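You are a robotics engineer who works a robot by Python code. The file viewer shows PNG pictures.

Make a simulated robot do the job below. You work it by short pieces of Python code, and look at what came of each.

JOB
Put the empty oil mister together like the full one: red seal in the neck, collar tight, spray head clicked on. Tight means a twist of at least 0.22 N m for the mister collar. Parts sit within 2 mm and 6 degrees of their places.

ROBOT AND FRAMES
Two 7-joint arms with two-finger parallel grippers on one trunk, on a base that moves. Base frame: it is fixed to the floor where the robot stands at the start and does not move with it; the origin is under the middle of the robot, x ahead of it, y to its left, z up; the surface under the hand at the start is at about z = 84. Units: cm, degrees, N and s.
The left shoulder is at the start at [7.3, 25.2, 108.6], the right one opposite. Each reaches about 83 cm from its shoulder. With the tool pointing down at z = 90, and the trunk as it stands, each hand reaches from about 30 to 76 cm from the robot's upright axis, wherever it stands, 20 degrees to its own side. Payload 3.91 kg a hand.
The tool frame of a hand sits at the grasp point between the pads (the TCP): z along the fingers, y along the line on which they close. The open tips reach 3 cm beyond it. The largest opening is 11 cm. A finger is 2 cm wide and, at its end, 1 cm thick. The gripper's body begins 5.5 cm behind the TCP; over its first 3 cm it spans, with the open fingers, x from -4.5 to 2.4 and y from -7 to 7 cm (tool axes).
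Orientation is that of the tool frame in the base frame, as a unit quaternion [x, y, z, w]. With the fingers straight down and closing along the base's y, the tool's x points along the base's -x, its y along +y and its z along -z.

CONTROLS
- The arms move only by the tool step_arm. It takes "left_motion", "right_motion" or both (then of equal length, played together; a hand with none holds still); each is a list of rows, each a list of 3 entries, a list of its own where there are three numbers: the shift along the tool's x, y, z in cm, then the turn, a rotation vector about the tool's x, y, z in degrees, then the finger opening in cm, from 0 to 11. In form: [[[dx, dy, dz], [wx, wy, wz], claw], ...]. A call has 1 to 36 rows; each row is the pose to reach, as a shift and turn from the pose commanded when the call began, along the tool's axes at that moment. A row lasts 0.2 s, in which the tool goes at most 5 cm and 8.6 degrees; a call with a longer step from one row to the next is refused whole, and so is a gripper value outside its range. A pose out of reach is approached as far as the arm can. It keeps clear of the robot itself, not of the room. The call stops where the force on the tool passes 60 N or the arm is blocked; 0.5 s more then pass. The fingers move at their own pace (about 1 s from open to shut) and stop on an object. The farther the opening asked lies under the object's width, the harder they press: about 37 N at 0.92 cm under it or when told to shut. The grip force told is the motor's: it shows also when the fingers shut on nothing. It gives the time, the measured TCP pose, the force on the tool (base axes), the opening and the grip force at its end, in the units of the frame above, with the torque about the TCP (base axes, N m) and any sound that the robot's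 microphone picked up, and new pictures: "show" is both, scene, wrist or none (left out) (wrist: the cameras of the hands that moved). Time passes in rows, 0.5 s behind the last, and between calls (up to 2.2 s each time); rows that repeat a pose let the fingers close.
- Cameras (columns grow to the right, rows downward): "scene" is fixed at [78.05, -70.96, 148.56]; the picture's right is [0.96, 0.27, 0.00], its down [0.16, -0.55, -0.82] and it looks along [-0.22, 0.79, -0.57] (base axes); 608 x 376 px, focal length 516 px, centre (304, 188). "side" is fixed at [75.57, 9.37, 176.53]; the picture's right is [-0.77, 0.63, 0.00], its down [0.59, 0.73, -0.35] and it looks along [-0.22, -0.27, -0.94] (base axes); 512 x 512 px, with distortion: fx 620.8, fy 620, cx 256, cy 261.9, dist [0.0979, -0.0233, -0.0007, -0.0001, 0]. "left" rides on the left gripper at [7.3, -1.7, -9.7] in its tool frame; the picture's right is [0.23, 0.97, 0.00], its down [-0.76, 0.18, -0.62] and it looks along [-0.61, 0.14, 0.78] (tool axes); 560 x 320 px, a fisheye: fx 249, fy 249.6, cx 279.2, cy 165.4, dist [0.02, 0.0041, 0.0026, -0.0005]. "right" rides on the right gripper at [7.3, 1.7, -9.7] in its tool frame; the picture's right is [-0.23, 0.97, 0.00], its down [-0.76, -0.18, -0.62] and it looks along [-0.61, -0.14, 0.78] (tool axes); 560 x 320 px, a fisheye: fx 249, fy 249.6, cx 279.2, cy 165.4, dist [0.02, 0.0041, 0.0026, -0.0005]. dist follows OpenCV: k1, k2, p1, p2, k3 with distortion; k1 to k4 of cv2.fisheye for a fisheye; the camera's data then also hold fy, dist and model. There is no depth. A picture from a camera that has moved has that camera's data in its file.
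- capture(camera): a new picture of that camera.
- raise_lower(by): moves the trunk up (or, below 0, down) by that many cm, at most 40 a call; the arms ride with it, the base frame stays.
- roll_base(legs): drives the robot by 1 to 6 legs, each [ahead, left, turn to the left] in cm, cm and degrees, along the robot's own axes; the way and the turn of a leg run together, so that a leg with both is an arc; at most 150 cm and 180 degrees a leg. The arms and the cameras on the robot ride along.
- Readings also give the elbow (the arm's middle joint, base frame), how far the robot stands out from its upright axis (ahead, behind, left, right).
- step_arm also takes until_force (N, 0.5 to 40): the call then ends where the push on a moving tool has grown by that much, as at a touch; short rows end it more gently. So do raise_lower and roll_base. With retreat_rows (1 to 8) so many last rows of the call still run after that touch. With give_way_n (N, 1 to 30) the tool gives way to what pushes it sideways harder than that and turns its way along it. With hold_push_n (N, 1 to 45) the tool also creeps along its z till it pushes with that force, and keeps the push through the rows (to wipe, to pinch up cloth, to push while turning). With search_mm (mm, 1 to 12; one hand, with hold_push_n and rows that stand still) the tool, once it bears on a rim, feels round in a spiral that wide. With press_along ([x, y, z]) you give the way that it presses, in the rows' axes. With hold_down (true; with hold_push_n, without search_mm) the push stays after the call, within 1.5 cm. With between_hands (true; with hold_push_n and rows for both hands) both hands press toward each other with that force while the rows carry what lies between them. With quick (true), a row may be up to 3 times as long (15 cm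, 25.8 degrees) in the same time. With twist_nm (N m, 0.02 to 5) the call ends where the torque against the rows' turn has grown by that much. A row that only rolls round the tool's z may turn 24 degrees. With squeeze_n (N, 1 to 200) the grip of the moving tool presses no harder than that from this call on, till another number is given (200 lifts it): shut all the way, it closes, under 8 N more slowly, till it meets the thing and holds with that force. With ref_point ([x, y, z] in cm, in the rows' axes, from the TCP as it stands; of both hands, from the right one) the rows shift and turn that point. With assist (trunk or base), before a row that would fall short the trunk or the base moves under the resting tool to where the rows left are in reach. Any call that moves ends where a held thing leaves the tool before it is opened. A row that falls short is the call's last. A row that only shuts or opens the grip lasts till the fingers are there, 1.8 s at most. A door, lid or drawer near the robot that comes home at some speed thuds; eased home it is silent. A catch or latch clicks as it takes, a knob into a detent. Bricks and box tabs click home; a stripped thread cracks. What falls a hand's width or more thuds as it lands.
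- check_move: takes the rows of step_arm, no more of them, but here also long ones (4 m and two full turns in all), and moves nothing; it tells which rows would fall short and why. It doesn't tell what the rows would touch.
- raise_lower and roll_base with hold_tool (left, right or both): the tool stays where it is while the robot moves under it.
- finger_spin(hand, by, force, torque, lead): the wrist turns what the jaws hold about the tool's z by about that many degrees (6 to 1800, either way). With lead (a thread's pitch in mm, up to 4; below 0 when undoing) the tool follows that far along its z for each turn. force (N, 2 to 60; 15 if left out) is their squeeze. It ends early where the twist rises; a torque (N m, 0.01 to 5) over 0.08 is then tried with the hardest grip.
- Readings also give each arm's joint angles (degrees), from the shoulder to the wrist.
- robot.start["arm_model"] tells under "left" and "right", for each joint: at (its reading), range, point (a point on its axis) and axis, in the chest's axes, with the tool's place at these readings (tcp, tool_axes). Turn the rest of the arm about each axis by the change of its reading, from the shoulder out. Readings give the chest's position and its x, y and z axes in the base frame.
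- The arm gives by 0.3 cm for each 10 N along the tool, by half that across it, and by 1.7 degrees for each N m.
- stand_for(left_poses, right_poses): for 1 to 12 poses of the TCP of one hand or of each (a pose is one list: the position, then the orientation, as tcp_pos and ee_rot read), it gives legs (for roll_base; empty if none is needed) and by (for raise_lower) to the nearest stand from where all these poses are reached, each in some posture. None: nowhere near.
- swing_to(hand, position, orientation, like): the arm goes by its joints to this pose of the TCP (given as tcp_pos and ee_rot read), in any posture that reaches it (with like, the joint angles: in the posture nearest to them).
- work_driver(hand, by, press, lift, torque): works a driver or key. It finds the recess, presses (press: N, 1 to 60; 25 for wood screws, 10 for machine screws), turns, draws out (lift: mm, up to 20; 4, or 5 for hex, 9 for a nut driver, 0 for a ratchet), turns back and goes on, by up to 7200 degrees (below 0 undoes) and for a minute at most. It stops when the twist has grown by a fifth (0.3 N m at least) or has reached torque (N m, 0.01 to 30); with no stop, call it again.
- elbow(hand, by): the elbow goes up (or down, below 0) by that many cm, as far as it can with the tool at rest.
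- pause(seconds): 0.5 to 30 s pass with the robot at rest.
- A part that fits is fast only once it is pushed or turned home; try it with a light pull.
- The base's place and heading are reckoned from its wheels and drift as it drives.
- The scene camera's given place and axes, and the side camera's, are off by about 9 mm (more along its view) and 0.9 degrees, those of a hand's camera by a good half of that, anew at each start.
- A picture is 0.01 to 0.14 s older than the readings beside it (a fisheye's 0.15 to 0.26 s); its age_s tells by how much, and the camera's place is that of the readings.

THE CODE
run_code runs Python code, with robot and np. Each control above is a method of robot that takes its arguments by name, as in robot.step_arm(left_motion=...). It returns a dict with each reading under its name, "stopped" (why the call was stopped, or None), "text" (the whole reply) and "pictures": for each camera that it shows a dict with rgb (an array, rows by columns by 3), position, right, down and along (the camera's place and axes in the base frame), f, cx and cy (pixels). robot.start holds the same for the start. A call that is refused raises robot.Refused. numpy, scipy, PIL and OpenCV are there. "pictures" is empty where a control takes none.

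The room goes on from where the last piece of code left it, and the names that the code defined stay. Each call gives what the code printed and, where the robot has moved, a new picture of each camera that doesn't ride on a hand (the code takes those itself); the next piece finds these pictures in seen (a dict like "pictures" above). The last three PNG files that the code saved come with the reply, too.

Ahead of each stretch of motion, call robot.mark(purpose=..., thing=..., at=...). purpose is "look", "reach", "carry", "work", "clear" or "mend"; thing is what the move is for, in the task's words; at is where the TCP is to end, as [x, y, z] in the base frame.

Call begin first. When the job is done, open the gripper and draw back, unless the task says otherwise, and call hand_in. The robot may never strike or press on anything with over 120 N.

Request:
begin()

```text
The code runs in /workdir/runs/start0.
time: 0.0
left_tcp_pos: [42.36, 8.0, 119.86]
left_ee_rot: [0.0, 1.0, 0.0, 0.0]
left_wrist_force: [0.1, 0.3, 0.9]
left_moment: [-0.01, -0.01, 0.02]
left_width: 11.02
left_grasp_force: 0.1
left_joint angles: [148.7, 20.7, -72.3, 90.0, 119.0, -115.2, 80.3]
left_elbow: [35.06, 34.34, 124.49]
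right_tcp_pos: [43.54, -24.45, 117.26]
right_ee_rot: [0.0, 1.0, 0.0, 0.0]
right_wrist_force: [-0.8, -0.8, -1.0]
right_moment: [0.0, -0.01, 0.01]
right_width: 11.01
right_grasp_force: 0.1
right_joint angles: [151.7, 46.6, -81.3, 100.7, 119.1, -115.2, 62.4]
right_elbow: [28.77, -47.43, 121.89]
trunk travel left (down, up): [-35.0, 16.4]
robot x, y, heading: [-0.32, 0.13, 0.1]
stands out: [48.5, 30.6, 41.5, 54.5]
chest position: [5.65, 0.04, 109.66]
chest axes: [[0.8595, 0.0, -0.5112], [0.0, 1.0, 0.0], [0.5112, 0.0, 0.8595]]
at 0 s; pictures: scene, side
```

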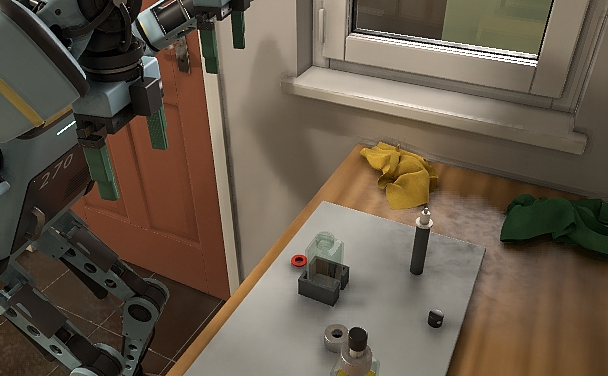

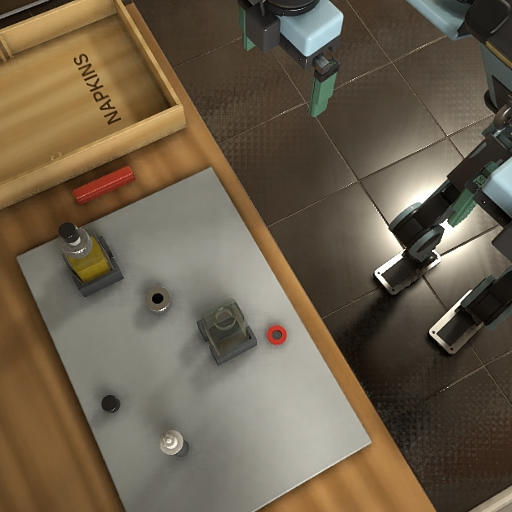

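```python
from PIL import Image
import cv2
print(robot.start.keys())
for k,p in robot.start['pictures'].items():
    print(k,{a:(b if a!='rgb' else b.shape) for a,b in p.items()})
def save(name,rgb,box=None,s=3):
    im=Image.fromarray(np.asarray(rgb).astype(np.uint8))
    if box: im=im.crop(box)
    im=im.resize((int(im.width*s),int(im.height*s)),Image.BICUBIC)
    im.save(name)
P=robot.start['pictures']
save('a.png',P['scene']['rgb'],(270,180,490,376),5)
save('b.png',P['side']['rgb'],(30,200,310,480),4)
L=robot.capture(camera='left');R=robot.capture(camera='right')
print(L.keys())
save('c.png',np.vstack([L['pictures']['left']['rgb'],R['pictures']['right']['rgb']]),None,2)
print(robot.start['arm_model'])
```

```text
dict_keys(['stopped', 'text', 'time', 'left_tcp_pos', 'left_ee_rot', 'left_wrist_force', 'left_moment', 'left_width', 'left_grasp_force', 'left_joint angles', 'left_elbow', 'right_tcp_pos', 'right_ee_rot', 'right_wrist_force', 'right_moment', 'right_width', 'right_grasp_force', 'right_joint angles', 'right_elbow', 'trunk travel left (down, up)', 'robot x, y, heading', 'stands out', 'chest position', 'chest axes', 'pictures', 'arm_model'])
scene {'position': array([ 78.05, -70.96, 148.56]), 'right': array([0.9623, 0.2719, 0.    ]), 'down': array([ 0.1553, -0.5497, -0.8208]), 'along': array([-0.2232,  0.7899, -0.5712]), 'f': 516.5, 'cx': 304.0, 'cy': 188.0, 'age_s': 0.044, 'rgb': (376, 608, 3)}
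right {'position': array([ 36.14, -22.62, 126.98]), 'right': array([2.259e-01, 9.741e-01, 7.000e-04]), 'down': array([ 0.7618, -0.1771,  0.6231]), 'along': array([ 0.6071, -0.1403, -0.7822]), 'f': 249.0, 'cx': 279.2, 'cy': 165.4, 'fy': 249.6, 'dist': array([ 0.02  ,  0.0041,  0.0026, -0.0005]), 'model': 'fisheye', 'age_s': 0.197, 'rgb': (320, 560, 3)}
left {'position': array([ 35.16,   6.16, 129.64]), 'right': array([-0.2285,  0.9735, -0.0013]), 'down': array([0.7605, 0.1794, 0.6241]), 'along': array([ 0.6078,  0.1416, -0.7814]), 'f': 249.0, 'cx': 279.2, 'cy': 165.4, 'fy': 249.6, 'dist': array([ 0.02  ,  0.0041,  0.0026, -0.0005]), 'model': 'fisheye', 'age_s': 0.204, 'rgb': (320, 560, 3)}
side {'position': array([ 75.57,   9.37, 176.53]), 'right': array([-0.7748,  0.6322,  0.    ]), 'down': array([ 0.5917,  0.7252, -0.3523]), 'along': array([-0.2227, -0.2729, -0.9359]), 'f': 620.8, 'cx': 256.0, 'cy': 261.9, 'fy': 620.0, 'dist': array([ 0.0979, -0.0233, -0.0007, -0.0001,  0.    ]), 'model': 'radial', 'age_s': 0.031, 'rgb': (512, 512, 3)}
dict_keys(['stopped', 'text', 'taken', 'pictures'])
{'left': {'at': [148.7, 20.66, -72.3, 90.01, 119.0, -115.17, 80.27], 'range': [[-66.0, 170.0], [-23.0, 147.0], [-147.0, 147.0], [2.0, 144.0], [-164.0, 164.0], [-115.0, 115.0], [-172.0, 172.0]], 'point': [[2.0, 18.2, 0.0], [2.0, 25.2, 0.0], [6.85, 28.72, 7.98], [17.92, 34.27, 27.94], [18.54, 26.56, 34.72], [16.76, 7.94, 44.01], [19.57, 7.93, 39.29]], 'axis': [[0.0, -1.0, 0.0], [-0.8545, 0.0, 0.5195], [-0.4861, -0.3528, -0.7995], [0.8698, -0.2844, -0.4033], [0.0852, 0.8915, -0.445], [-0.8468, -0.1705, -0.5038], [-0.5114, 0.0008, 0.8593]], 'slides': [False, False, False, False, False, False, False], 'tcp': [26.48, 7.92, 27.68], 'tool_axes': [[-0.8593, -0.0015, -0.5114], [-0.0009, 1.0, -0.0015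], [0.5114, -0.0008, -0.8593]]}, 'right': {'at': [151.73, 46.56, -81.29, 100.65, 119.1, -115.16, 62.42], 'range': [[-66.0, 170.0], [-23.0, 147.0], [-147.0, 147.0], [2.0, 144.0], [-164.0, 164.0], [-115.0, 115.0], [-172.0, 172.0]], 'point': [[2.0, -18.2, 0.0], [2.0, -25.2, 0.0], [5.25, -32.45, 6.05], [13.46, -47.32, 22.27], [15.94, -41.2, 30.14], [18.92, -24.44, 42.25], [21.73, -24.44, 37.52]], 'axis': [[0.0, -1.0, 0.0], [0.8807, 0.0, -0.4736], [0.3257, -0.726, 0.6056], [-0.9226, -0.1042, 0.3713], [0.1427, 0.8022, 0.5797], [0.7618, -0.463, 0.4531], [0.5112, 0.0, -0.8594]], 'slides': [False, False, False, False, False, False, False], 'tcp': [28.63, -24.44, 25.92], 'tool_axes': [[-0.8594, 0.0, -0.5112], [0.0, 1.0, 0.0], [0.5112, 0.0, -0.8594]]}}
at 0 s; pictures: a.png, b.png, c.png
```

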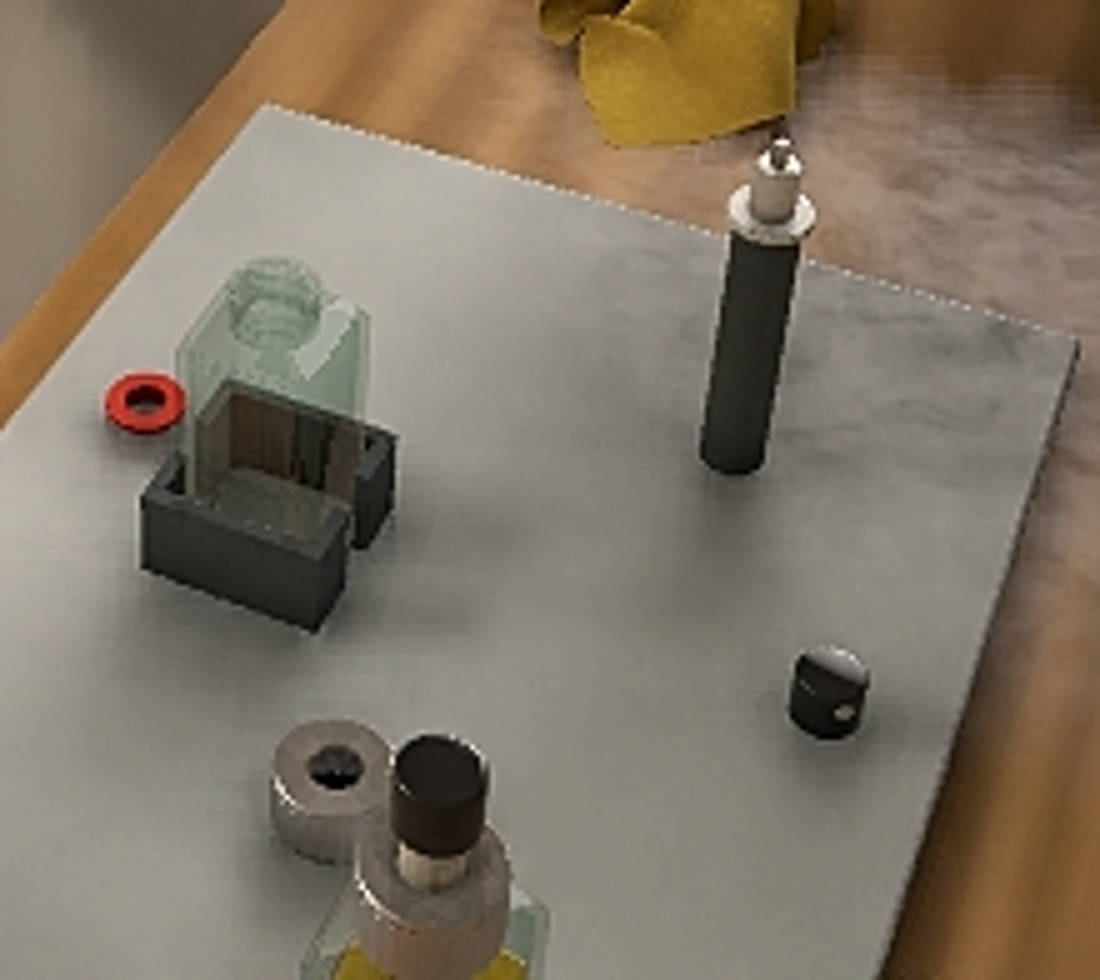

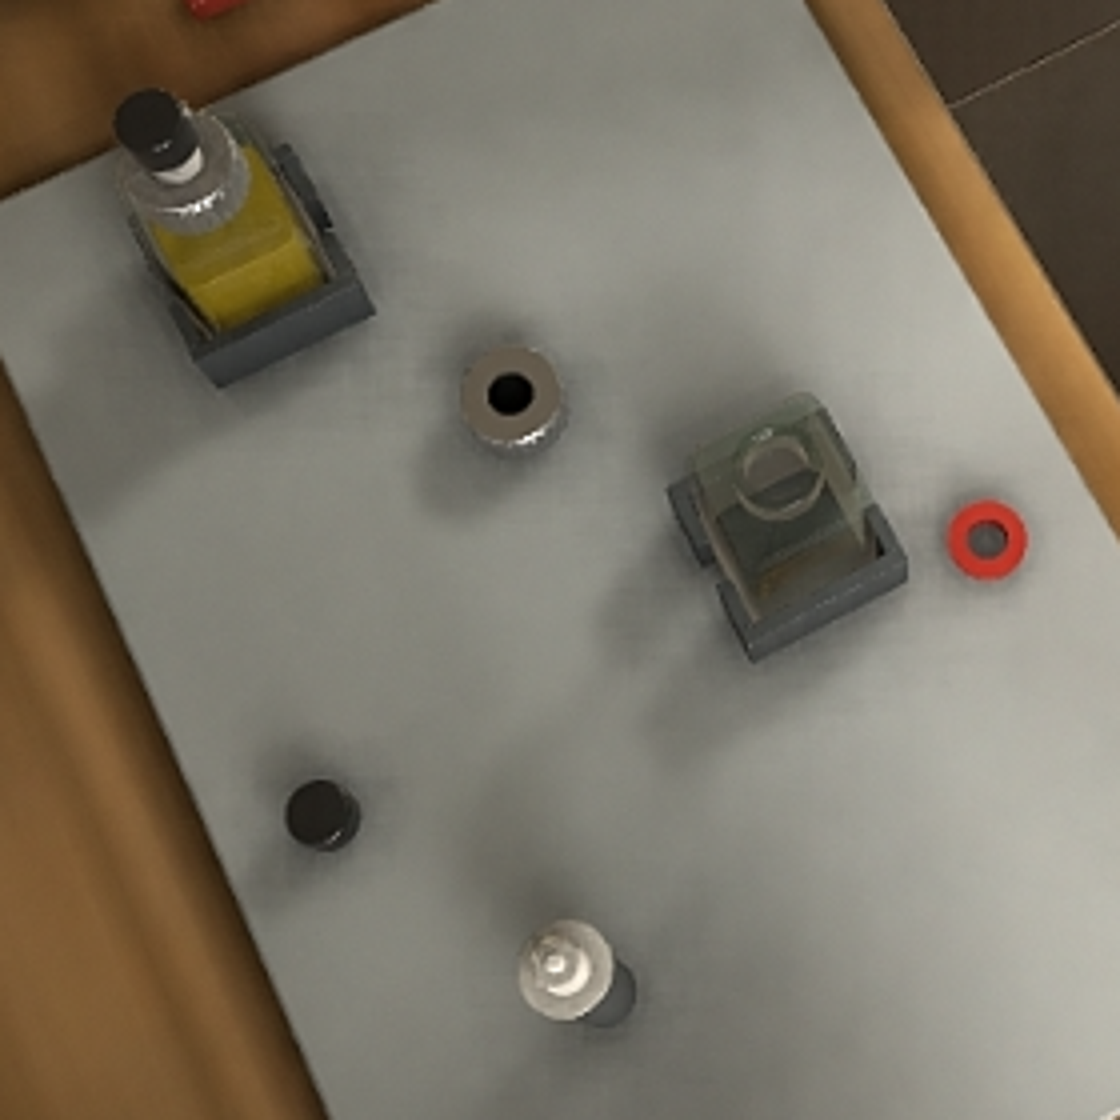

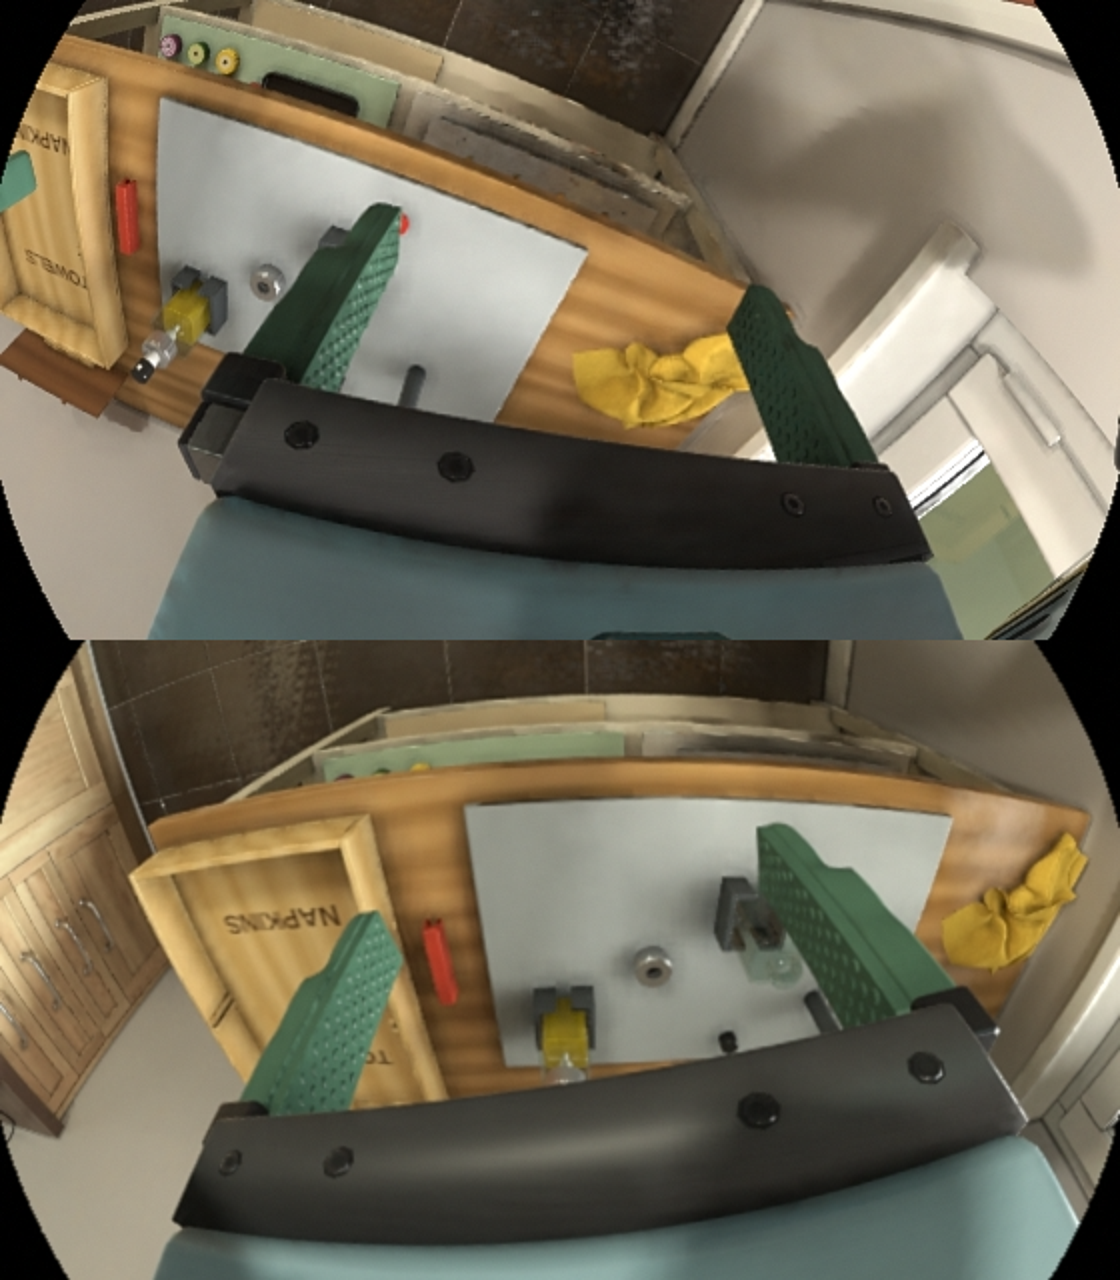

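```python
from scipy.spatial.transform import Rotation as Rot
from scipy.optimize import least_squares
def cap(cam,n=1):
    ps=[robot.capture(camera=cam)['pictures'][cam] for _ in range(n)]
    p=dict(ps[-1]); p['rgb']=np.mean([np.asarray(q['rgb'],float) for q in ps],0)
    return p
def camR(p):
    M=np.array([p['right'],p['down'],p['along']],float)
    U,S,Vt=np.linalg.svd(M); return U@Vt
def proj(p,X):
    X=np.atleast_2d(np.asarray(X,float)); c=(X-np.array(p['position']))@camR(p).T
    f=p['f'];fy=p.get('fy',f);m=p.get('model')
    if m=='fisheye':
        r=np.hypot(c[:,0],c[:,1]);th=np.arctan2(r,c[:,2]);k=p['dist']
        td=th*(1+k[0]*th**2+k[1]*th**4+k[2]*th**6+k[3]*th**8)
        x=c[:,0]/np.maximum(r,1e-9)*td;y=c[:,1]/np.maximum(r,1e-9)*td
    else:
        x=c[:,0]/c[:,2];y=c[:,1]/c[:,2]
        if m=='radial':
            k1,k2,p1,p2,k3=p['dist'];r2=x*x+y*y;g=1+k1*r2+k2*r2**2+k3*r2**3
            x,y=x*g+2*p1*x*y+p2*(r2+2*x*x),y*g+p1*(r2+2*y*y)+2*p2*x*y
    return np.stack([f*x+p['cx'],fy*y+p['cy']],1)
def ray(p,uv):
    f=p['f'];fy=p.get('fy',f);m=p.get('model')
    x=(uv[0]-p['cx'])/f;y=(uv[1]-p['cy'])/fy
    if m=='fisheye':
        td=np.hypot(x,y);th=td;k=p['dist']
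        for _ in range(30): th=td/(1+k[0]*th**2+k[1]*th**4+k[2]*th**6+k[3]*th**8)
        d=np.array([x/td*np.sin(th),y/td*np.sin(th),np.cos(th)])
    else:
        if m=='radial':
            x,y=cv2.undistortPoints(np.array([[[x,y]]],float),np.eye(3),np.array(p['dist'],float)).ravel()
        d=np.array([x,y,1.]);d/=np.linalg.norm(d)
    return camR(p).T@d
def onz(p,uv,z):
    d=ray(p,uv);o=np.array(p['position']);return o+d*(z-o[2])/d[2]
def tri(obs):
    A=np.zeros((3,3));b=np.zeros(3)
    for p,uv in obs:
        d=ray(p,uv);M=np.eye(3)-np.outer(d,d);A+=M;b+=M@np.array(p['position'])
    X=np.linalg.solve(A,b)
    return X,[np.round(proj(p,X)[0]-uv,1) for p,uv in obs]
def view(name,p,box,s,pts=None,gamma=1.0,step=10):
    rgb=np.clip(np.asarray(p['rgb'],float),0,255)
    if gamma!=1: rgb=255*(rgb/255)**gamma
    x0,y0,x1,y1=box
    im=cv2.resize(rgb[y0:y1,x0:x1].astype(np.float32),None,fx=s,fy=s,interpolation=cv2.INTER_CUBIC)
    im=np.ascontiguousarray(np.clip(im,0,255).astype(np.uint8))
    T=lambda u,v:(int(round((u-x0+.5)*s-.5)),int(round((v-y0+.5)*s-.5)))
    for u in range((x0//step+1)*step,x1,step):
        a=T(u,y0)[0];cv2.line(im,(a,0),(a,7),(0,255,255),1);cv2.putText(im,str(u),(a-12,19),0,.35,(0,255,255),1)
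    for v in range((y0//step+1)*step,y1,step):
        a=T(x0,v)[1];cv2.line(im,(0,a),(7,a),(0,255,255),1);cv2.putText(im,str(v),(9,a+4),0,.35,(0,255,255),1)
    if pts is not None:
        for u,v in pts: cv2.circle(im,T(u,v),1,(0,255,0),-1)
    if name: Image.fromarray(im).save(name)
    return im
S0=cap('scene',8);D0=cap('side',8);L0=cap('left',6);R0=cap('right',6)
view('a.png',S0,(280,220,380,376),8)
view('b.png',S0,(390,190,470,340),8)
view('c.png',D0,(50,210,300,380),5)
```

```text
at 0 s; pictures: a.png, b.png, c.png
```

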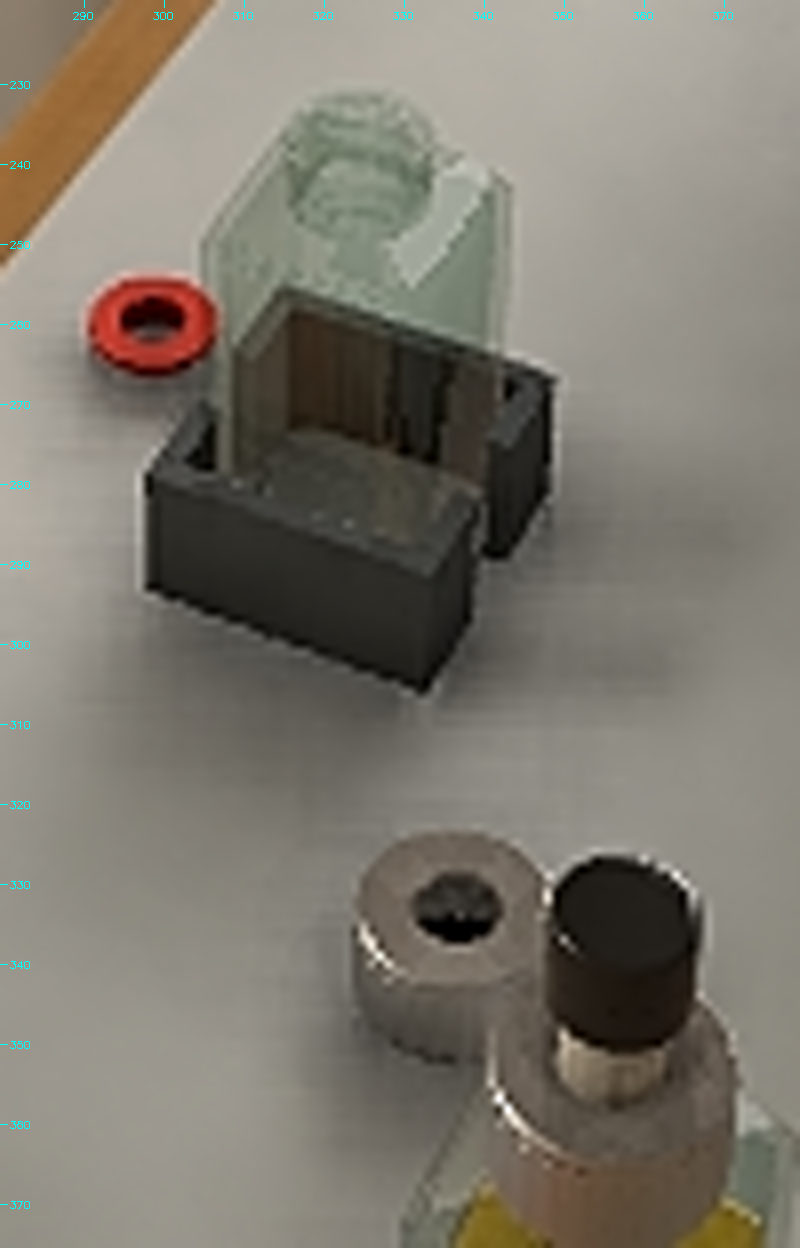

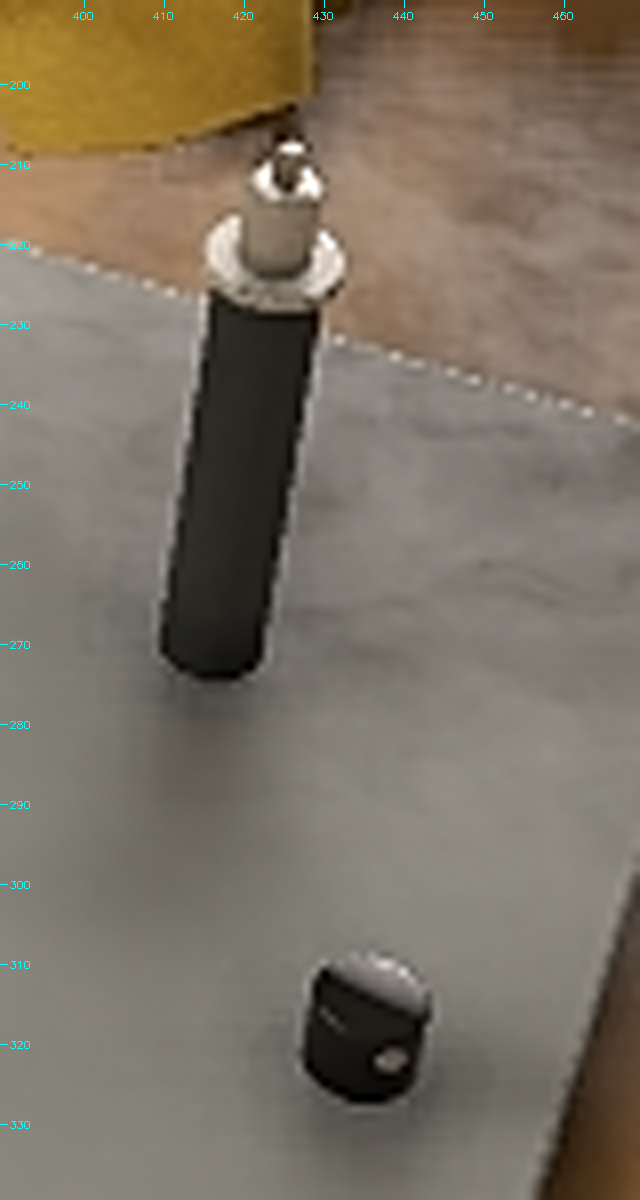

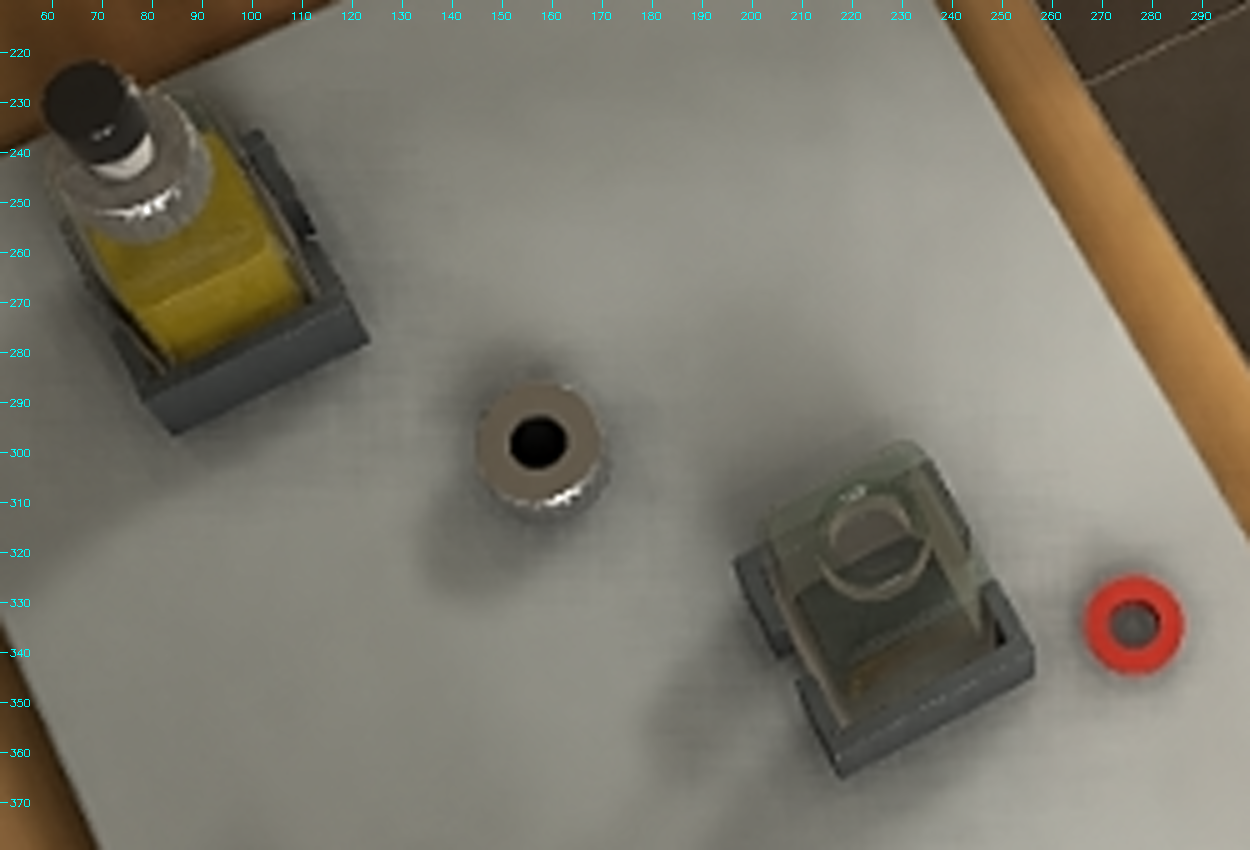

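```python
view('a.png',D0,(85,380,205,470),9)
view('b.png',R0,(220,70,490,230),5)
view('c.png',L0,(55,35,310,215),5)
```

```text
at 0 s; pictures: a.png, b.png, c.png
```

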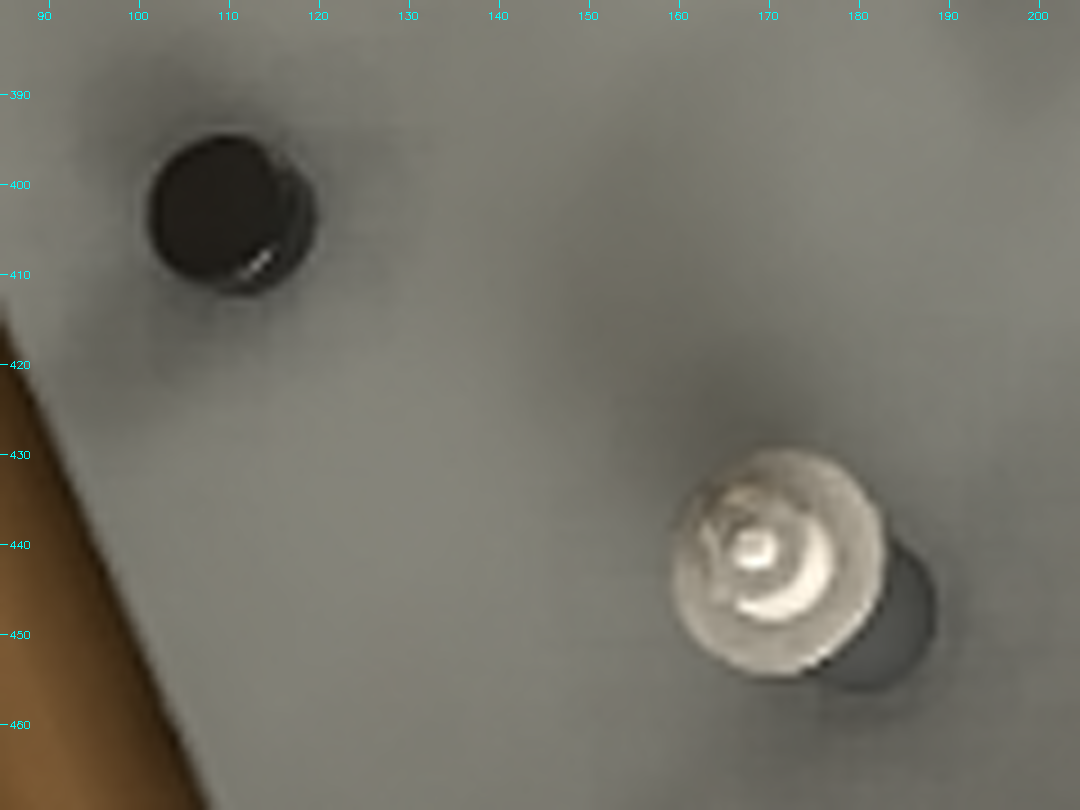

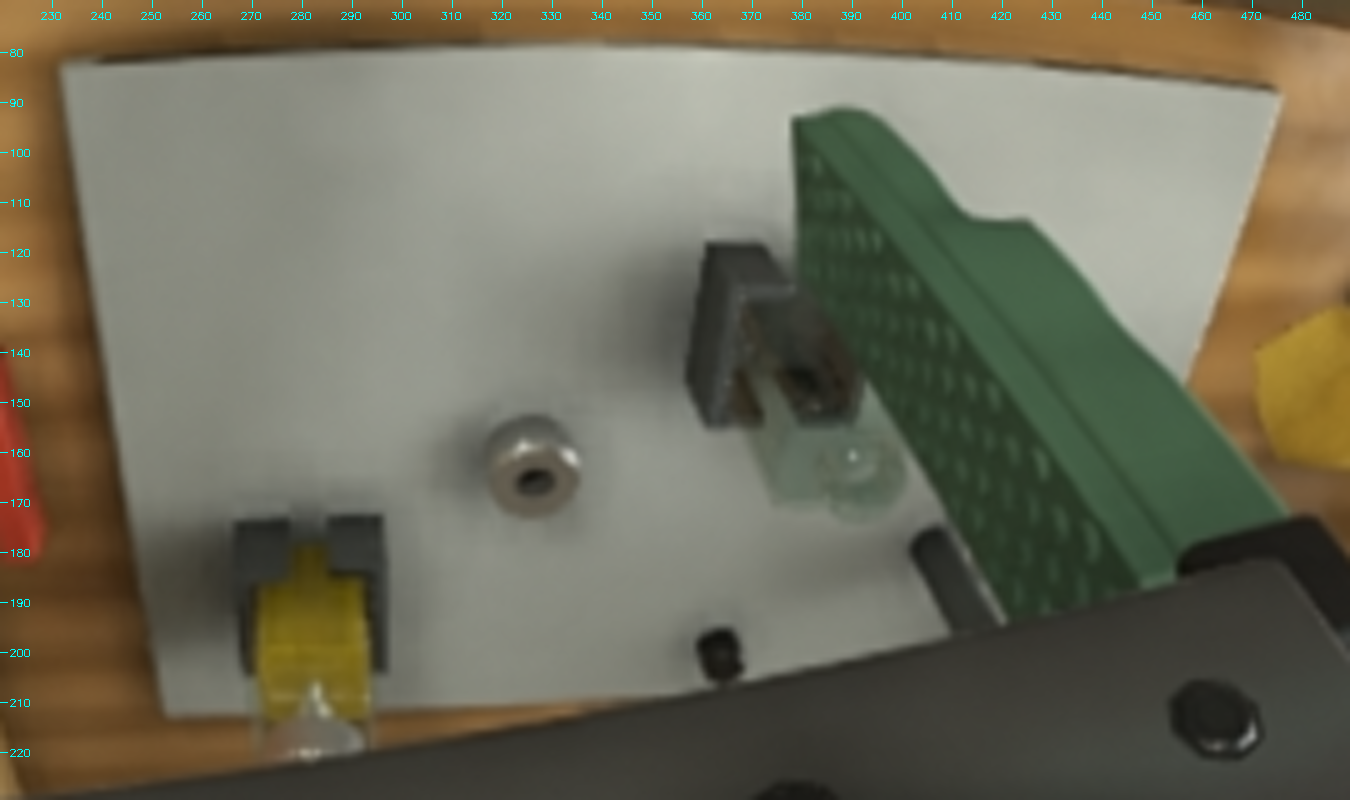

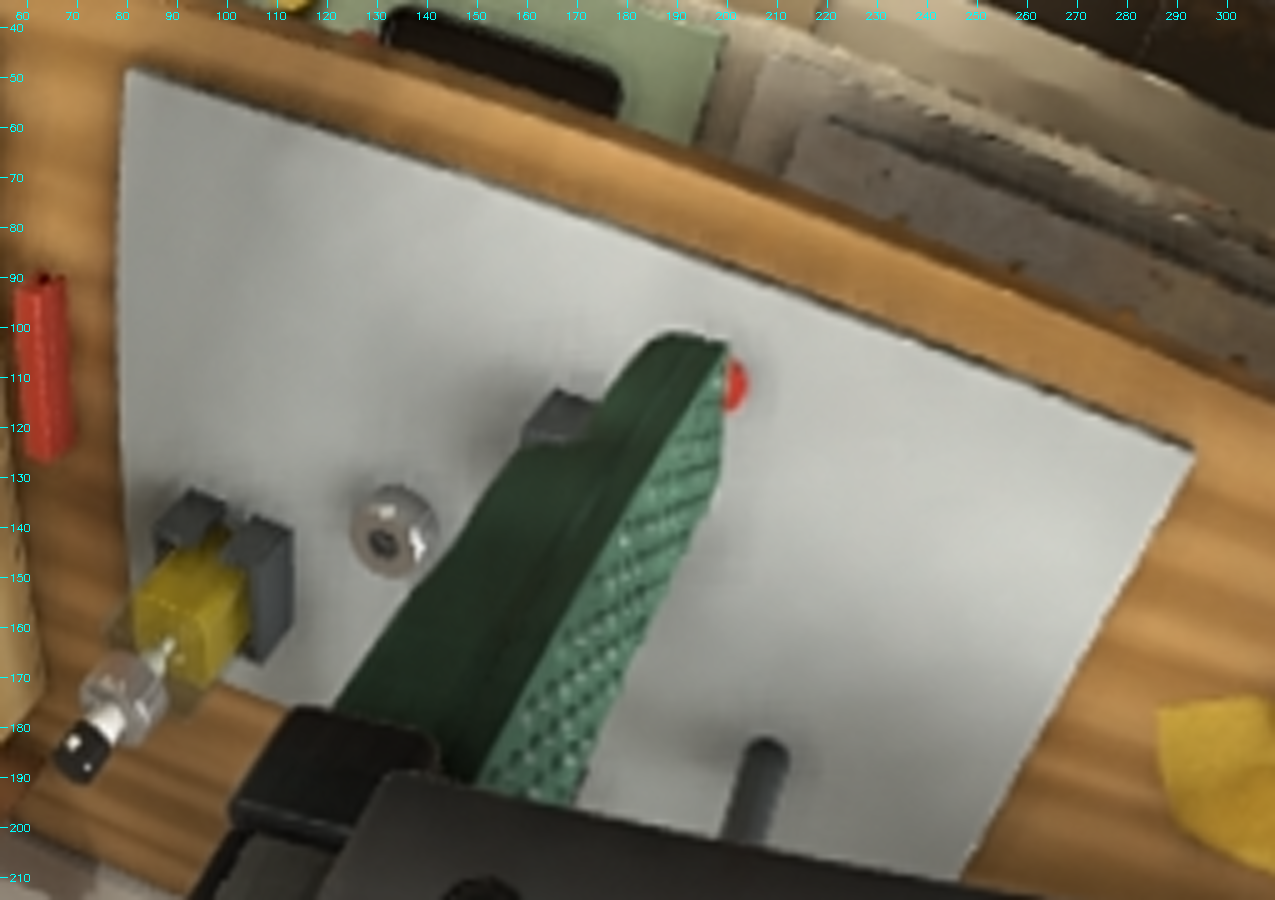

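```python
def tile(items,s=12,h=15):
    ims=[view(None,p,(max(int(u)-h,0),max(int(v)-h,0),max(int(u)-h,0)+2*h,max(int(v)-h,0)+2*h),s,step=5) for p,(u,v) in items]
    while len(ims)%3: ims.append(ims[0]*0)
    return np.vstack([np.hstack(ims[i:i+3]) for i in range(0,len(ims),3)])
Image.fromarray(tile([(D0,(211,168)),(D0,(371,441)),(D0,(17,256)),(S0,(323,201)),(S0,(485,248)),(R0,(232,82)),(R0,(476,88)),(L0,(80,48)),(L0,(293,125))])).save('a.png')
for n,o in dict(seal=[(S0,(298.6,259.3)),(D0,(276.4,334.2))],collar=[(S0,(336.6,332.8)),(D0,(157.2,298)),(R0,(326.5,165.8)),(L0,(131.2,143))],stem=[(S0,(425.8,208.2)),(D0,(168.3,440.3))],flange=[(S0,(423.9,221.5)),(D0,(171,441.8))],head=[(S0,(435.8,313.5)),(D0,(109,402.5))],neck=[(S0,(324.5,237.5)),(D0,(224.6,317))],fullhead=[(S0,(357.5,333.2)),(D0,(67,229.5))]).items():
    print(n,tri(o))
```

```text
seal (array([58.8713634 , -6.1579538 , 86.17401511]), [array([0.7, 0.2]), array([ 0.6, -0.6])])
collar (array([ 69.28397553, -20.77913923,  87.37086804]), [array([ 2.6, -1.2]), array([3.9, 2.8]), array([-2.4,  0.8]), array([-1.5, -0.8])])
stem (array([79.25762467, -2.23588966, 98.78259907]), [array([2.5, 0.3]), array([ 2.7, -2.3])])
flange (array([79.2781248 , -2.27826479, 96.11187878]), [array([2.3, 0.3]), array([ 2.4, -2. ])])
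head (array([ 83.23138085, -13.30846145,  87.37814138]), [array([2.7, 0.4]), array([ 2.5, -1.9])])
neck (array([ 64.50613155, -10.6402166 ,  96.13964813]), [array([1.1, 0.3]), array([ 0.9, -0.9])])
fullhead (array([ 73.65126723, -31.78567134, 101.21750033]), [array([2.7, 0.6]), array([ 1.9, -1.5])])
at 0 s; pictures: a.png
```

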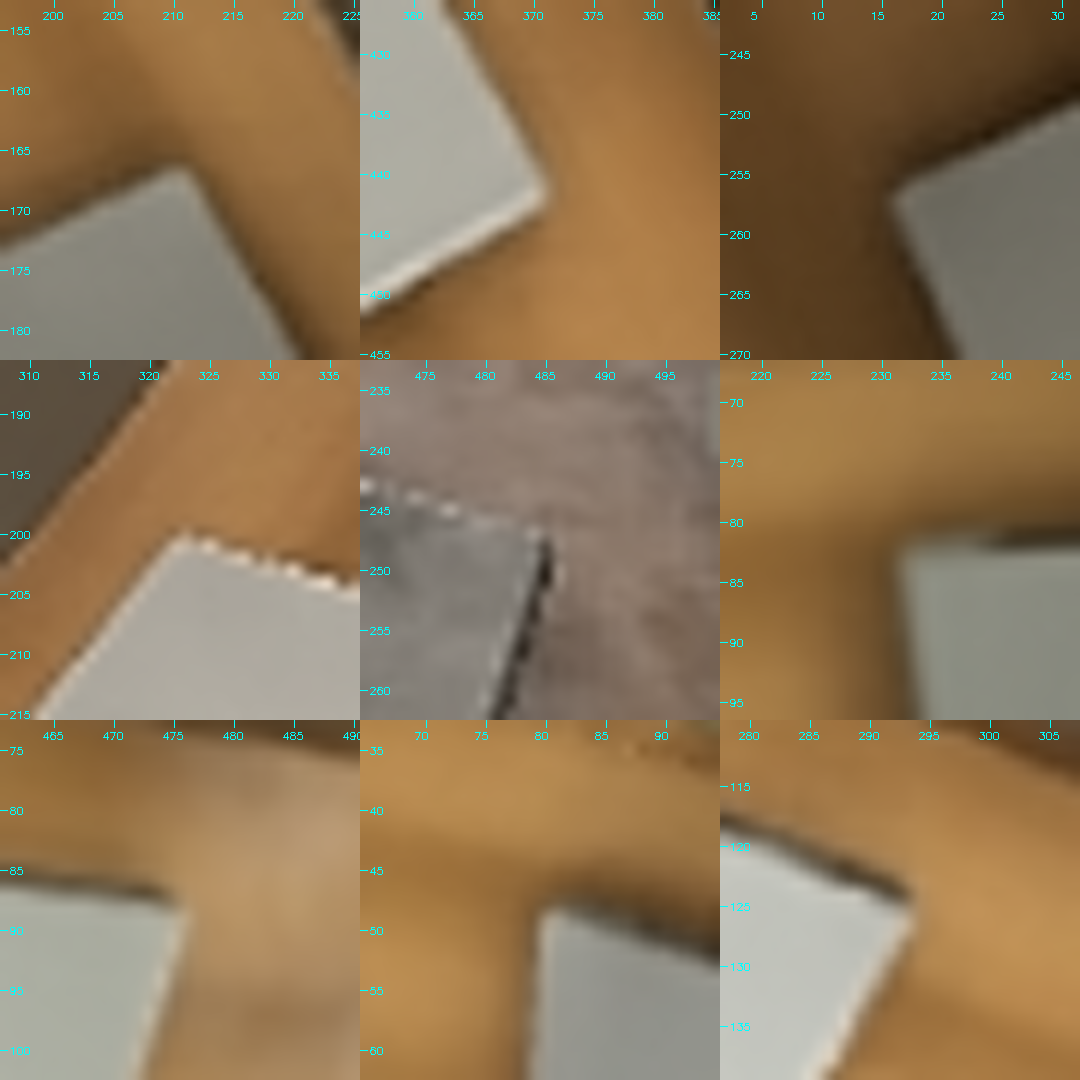

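```python
CAL={k:np.zeros(6) for k in ['scene','side','left','right']}
def fix(p,cam,c=None):
    c=CAL[cam] if c is None else c
    M=camR(p); M2=Rot.from_rotvec(np.radians(c[3:])).as_matrix()@M
    q=dict(p);q['position']=np.array(p['position'])+M.T@c[:3];q['right'],q['down'],q['along']=M2;return q
OBS=[] # name, cam, pic, uv, sigma
def ob(n,cam,p,uv,s=0.5): OBS.append((n,cam,p,np.array(uv,float),s))
ob('mA','side',D0,(210.9,165.9));ob('mA','right',R0,(231.4,82.0));ob('mA','left',L0,(79.6,48.2))
ob('mB','side',D0,(370.8,440.2));ob('mB','scene',S0,(322.4,200.3));ob('mB','right',R0,(476.2,88.0));ob('mB','left',L0,(293.8,125.3))
ob('mC','side',D0,(15.8,256.7));ob('mC','right',R0,(252.7,213),.8)
ob('mE','scene',S0,(484.8,247))
ob('seal','scene',S0,(298.6,259.2));ob('seal','side',D0,(276.4,334.2))
for c,p,uv in [('scene',S0,(336.6,332.8)),('side',D0,(157.2,298)),('right',R0,(326.5,165.8)),('left',L0,(131.2,143))]: ob('collar',c,p,uv)
ob('stem','scene',S0,(425.8,208.2));ob('stem','side',D0,(168.3,440.3))
ob('flange','scene',S0,(423.9,221.5));ob('flange','side',D0,(171,441.8))
ob('standfoot','scene',S0,(416,269.8),.7);ob('standfoot','side',D0,(180.5,448.2),.8);ob('standfoot','left',L0,(207.8,186),1);ob('standfoot','right',R0,(406,178.5),1)
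ob('head','scene',S0,(435.8,313.7),.7);ob('head','side',D0,(109,402.5))
ob('neck','scene',S0,(324.5,237.5),1);ob('neck','side',D0,(224.6,317),1);ob('neck','right',R0,(392.3,166),1.5)
ob('fullhead','scene',S0,(357.5,333.2));ob('fullhead','side',D0,(67,229.5),.8);ob('fullhead','left',L0,(70,187),1)
ob('h1','scene',S0,(297.7,293),.7);ob('h1','right',R0,(360.7,118),.7);ob('h1','left',L0,(166,112.3),.7)
ob('h2','scene',S0,(332.6,306),.7);ob('h2','right',R0,(356.6,146),.7)
ob('h3t','scene',S0,(348.8,266.5),.7);ob('h3t','side',D0,(215.7,361.3),1)
ob('h2t','scene',S0,(333,291),.7);ob('h2t','side',D0,(196.5,321.7),.7)
ob('h4t','scene',S0,(315.3,255.3),.7);ob('h4t','side',D0,(256,338.6),.8)
PT={}
def cons(P):
    r=[(P[k][2]-P['mA'][2])/.03 for k in ['mB','mC','mE','standfoot','h1','h2']]
    r+=list((P['stem'][:2]-P['standfoot'][:2])/.08)+list((P['flange'][:2]-P['standfoot'][:2])/.08)
    r+=list((P['h2t'][:2]-P['h2'][:2])/.05)+[(P['h2t'][2]-P['h3t'][2])/.03,(P['h2t'][2]-P['h4t'][2])/.03]
    r+=list((P['mA']+P['mE']-P['mB']-P['mC'])[:2]/.1)
    return r
EXTRA=[]
def BA(verbose=True):
    names=sorted({o[0] for o in OBS});cams=list(CAL)
    for n in names:
        if n not in PT:
            o=[(fix(p,c),uv) for m,c,p,uv,s in OBS if m==n]
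            PT[n]=tri(o)[0] if len(o)>1 else onz(o[0][0],o[0][1],85)
    x0=np.concatenate([CAL[c] for c in cams]+[PT[n] for n in names])
    def un(x): return {c:x[6*i:6*i+6] for i,c in enumerate(cams)},{n:x[24+3*i:27+3*i] for i,n in enumerate(names)}
    def res(x):
        C,P=un(x);r=[];cache={}
        for n,c,p,uv,s in OBS:
            if id(p) not in cache: cache[id(p)]=fix(p,c,C[c])
            r+=list((proj(cache[id(p)],P[n])[0]-uv)/s)
        for c in cams:
            k=1 if c in('scene','side') else .55
            r+=list(C[c]/(k*np.array([.45,.45,.8,.55,.55,.55])))
        r+=cons(P)
        for e in EXTRA: r+=list(np.atleast_1d(e(P)))
        return np.array(r)
    s=least_squares(res,x0,loss='soft_l1',f_scale=2)
    C,P=un(s.x);CAL.update(C);PT.update(P)
    sd=np.sqrt(np.diag(np.linalg.pinv(s.jac.T@s.jac)));_,SD=un(sd)
    if verbose:
        print('cost',s.cost)
        for c in cams: print(c,CAL[c].round(2))
        for n in names: print(n,PT[n].round(2),SD[n].round(2),[(c[:2],*np.round(proj(fix(p,c),PT[n])[0]-uv,1).tolist()) for m,c,p,uv,s_ in OBS if m==n])
BA()
```

```text
cost 11.482566618696186
scene [ 0.18 -0.3  -0.68 -0.39 -0.01 -0.2 ]
side [ 0.09  0.04  0.54  0.25 -0.52 -0.15]
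left [-0.01 -0.1  -0.52 -0.39  0.    0.36]
right [ 0.05  0.03  0.6  -0.07  0.12 -0.42]
collar [ 68.96 -20.48  87.65] [0.33 0.24 0.46] [('sc', -0.2, -0.1), ('si', -0.2, -0.0), ('ri', -0.2, -0.1), ('le', 0.3, 0.1)]
flange [79.12 -1.56 96.55] [0.38 0.25 0.41] [('sc', 0.0, -0.0), ('si', 0.0, 0.1)]
fullhead [ 73.37 -30.87 100.94] [0.33 0.28 0.37] [('sc', -0.0, 0.0), ('si', 0.0, 0.2), ('le', -0.6, 0.0)]
h1 [ 60.62 -12.36  85.65] [0.31 0.24 0.48] [('sc', 0.5, -0.1), ('ri', 0.1, -0.2), ('le', -0.3, -0.4)]
h2 [ 66.84 -13.59  85.65] [0.32 0.24 0.48] [('sc', 0.0, -0.3), ('ri', -0.1, -0.6)]
h2t [ 66.82 -13.58  88.99] [0.32 0.24 0.46] [('sc', 0.2, 0.1), ('si', -0.3, -0.1)]
h3t [68.14 -7.31 88.99] [0.34 0.26 0.46] [('sc', 0.3, -0.1), ('si', 0.3, -0.5)]
h4t [61.85 -6.16 88.99] [0.32 0.25 0.46] [('sc', -0.5, 0.0), ('si', -0.3, 0.5)]
head [ 83.01 -12.51  87.42] [0.41 0.25 0.47] [('sc', -0.1, -0.0), ('si', -0.0, 0.0)]
mA [ 48.5  -33.81  85.65] [0.27 0.31 0.48] [('si', 0.1, 0.0), ('ri', 0.1, 0.2), ('le', -0.3, 0.1)]
mB [58.03 14.45 85.65] [0.32 0.31 0.48] [('si', 0.1, 0.0), ('sc', -0.5, 0.1), ('ri', 0.1, 0.5), ('le', 0.0, -0.1)]
mC [ 81.4  -40.13  85.65] [0.42 0.37 0.48] [('si', 0.1, -0.0), ('ri', -0.1, -0.1)]
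mE [90.88  8.13 85.65] [0.49 0.33 0.48] [('sc', 0.2, 0.0)]
neck [64.31 -9.78 96.44] [0.31 0.24 0.43] [('sc', -0.0, 0.1), ('si', -0.3, -0.1), ('ri', 0.9, -0.4)]
seal [58.64 -5.23 86.49] [0.3  0.24 0.49] [('sc', -0.0, -0.0), ('si', -0.0, 0.0)]
standfoot [79.12 -1.54 85.66] [0.39 0.25 0.48] [('sc', -0.0, 0.3), ('si', -0.1, -0.0), ('le', 1.3, -0.5), ('ri', -0.4, -0.3)]
stem [79.12 -1.53 99.25] [0.38 0.24 0.4 ] [('sc', 0.3, 0.0), ('si', 0.1, -0.1)]
at 0 s; pictures: none, as the robot has not moved
```

```python
def qdown(yaw=0):
    return (Rot.from_euler('z',yaw,degrees=True)*Rot.from_quat([0,1,0,0]))
def pose(p,yaw=0): return list(map(float,p))+list(map(float,qdown(yaw).as_quat()))
for yaw in (-11,0,20,45):
    ps=[pose(p,yaw) for p in [(58.6,-5.2,88.6),(64.3,-9.8,99),(79.1,-1.5,100),(79.1,-1.5,112),(64.3,-9.8,113),(69,-20.5,89),(83,-12.5,89)]]
    print(yaw,robot.stand_for(right_poses=ps))
    print(yaw,'L',robot.stand_for(left_poses=ps))
Df=fix(D0,'side');Sf=fix(S0,'scene')
for uv in [(385,283),(440,343),(378,275),(392,293),(432,333),(450,353)]: print(uv,onz(Df,uv,3).round(1))
for uv in [(436,511),(270,228),(135,0)]: print('edge',onz(Df,uv,84.6).round(1))
view('a.png',Sf,(284,248,314,274),30,step=5)
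view('b.png',fix(L0,'left'),(58,130,120,198),14,step=5,gamma=.7)
view('c.png',Sf,(0,0,608,376),2,step=50,gamma=.7)
```

```text
-11 {'stopped': None, 'text': 'legs: [[22.5, 0.0, 0.0], [0.0, 0.0, 15.0]]\nby: 0.0', 'legs': [[22.5, 0.0, 0.0], [0.0, 0.0, 15.0]], 'by': 0.0, 'pictures': {}}
-11 L {'stopped': None, 'text': 'legs: [[22.5, -15.0, 0.0], [0.0, 0.0, -15.0]]\nby: 0.0', 'legs': [[22.5, -15.0, 0.0], [0.0, 0.0, -15.0]], 'by': 0.0, 'pictures': {}}
0 {'stopped': None, 'text': 'legs: [[22.5, 0.0, 0.0], [0.0, 0.0, 15.0]]\nby: 0.0', 'legs': [[22.5, 0.0, 0.0], [0.0, 0.0, 15.0]], 'by': 0.0, 'pictures': {}}
0 L {'stopped': None, 'text': 'legs: [[22.5, -15.0, 0.0], [0.0, 0.0, -15.0]]\nby: 0.0', 'legs': [[22.5, -15.0, 0.0], [0.0, 0.0, -15.0]], 'by': 0.0, 'pictures': {}}
20 {'stopped': None, 'text': 'legs: [[22.5, 0.0, 0.0], [0.0, 0.0, 15.0]]\nby: 0.0', 'legs': [[22.5, 0.0, 0.0], [0.0, 0.0, 15.0]], 'by': 0.0, 'pictures': {}}
20 L {'stopped': None, 'text': 'legs: [[22.5, -15.0, 0.0], [0.0, 0.0, -15.0]]\nby: 0.0', 'legs': [[22.5, -15.0, 0.0], [0.0, 0.0, -15.0]], 'by': 0.0, 'pictures': {}}
45 {'stopped': None, 'text': 'legs: [[22.5, 0.0, 0.0], [0.0, 0.0, 15.0]]\nby: 0.0', 'legs': [[22.5, 0.0, 0.0], [0.0, 0.0, 15.0]], 'by': 0.0, 'pictures': {}}
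45 L {'stopped': None, 'text': 'legs: [[22.5, -15.0, 0.0], [0.0, 0.0, -15.0]]\nby: 0.0', 'legs': [[22.5, -15.0, 0.0], [0.0, 0.0, -15.0]], 'by': 0.0, 'pictures': {}}
(385, 283) [  8.5 -10.4   3. ]
(440, 343) [ 9.  12.3  3. ]
(378, 275) [  8.3 -13.5   3. ]
(392, 293) [ 9.  -6.9  3. ]
(432, 333) [8.6 8.8 3. ]
(450, 353) [ 8.9 16.   3. ]
edge [57.3 26.5 84.6]
edge [ 47.8 -19.5  84.6]
edge [ 37.9 -69.6  84.6]
at 0 s; pictures: scene, side, a.png, b.png, c.png
```

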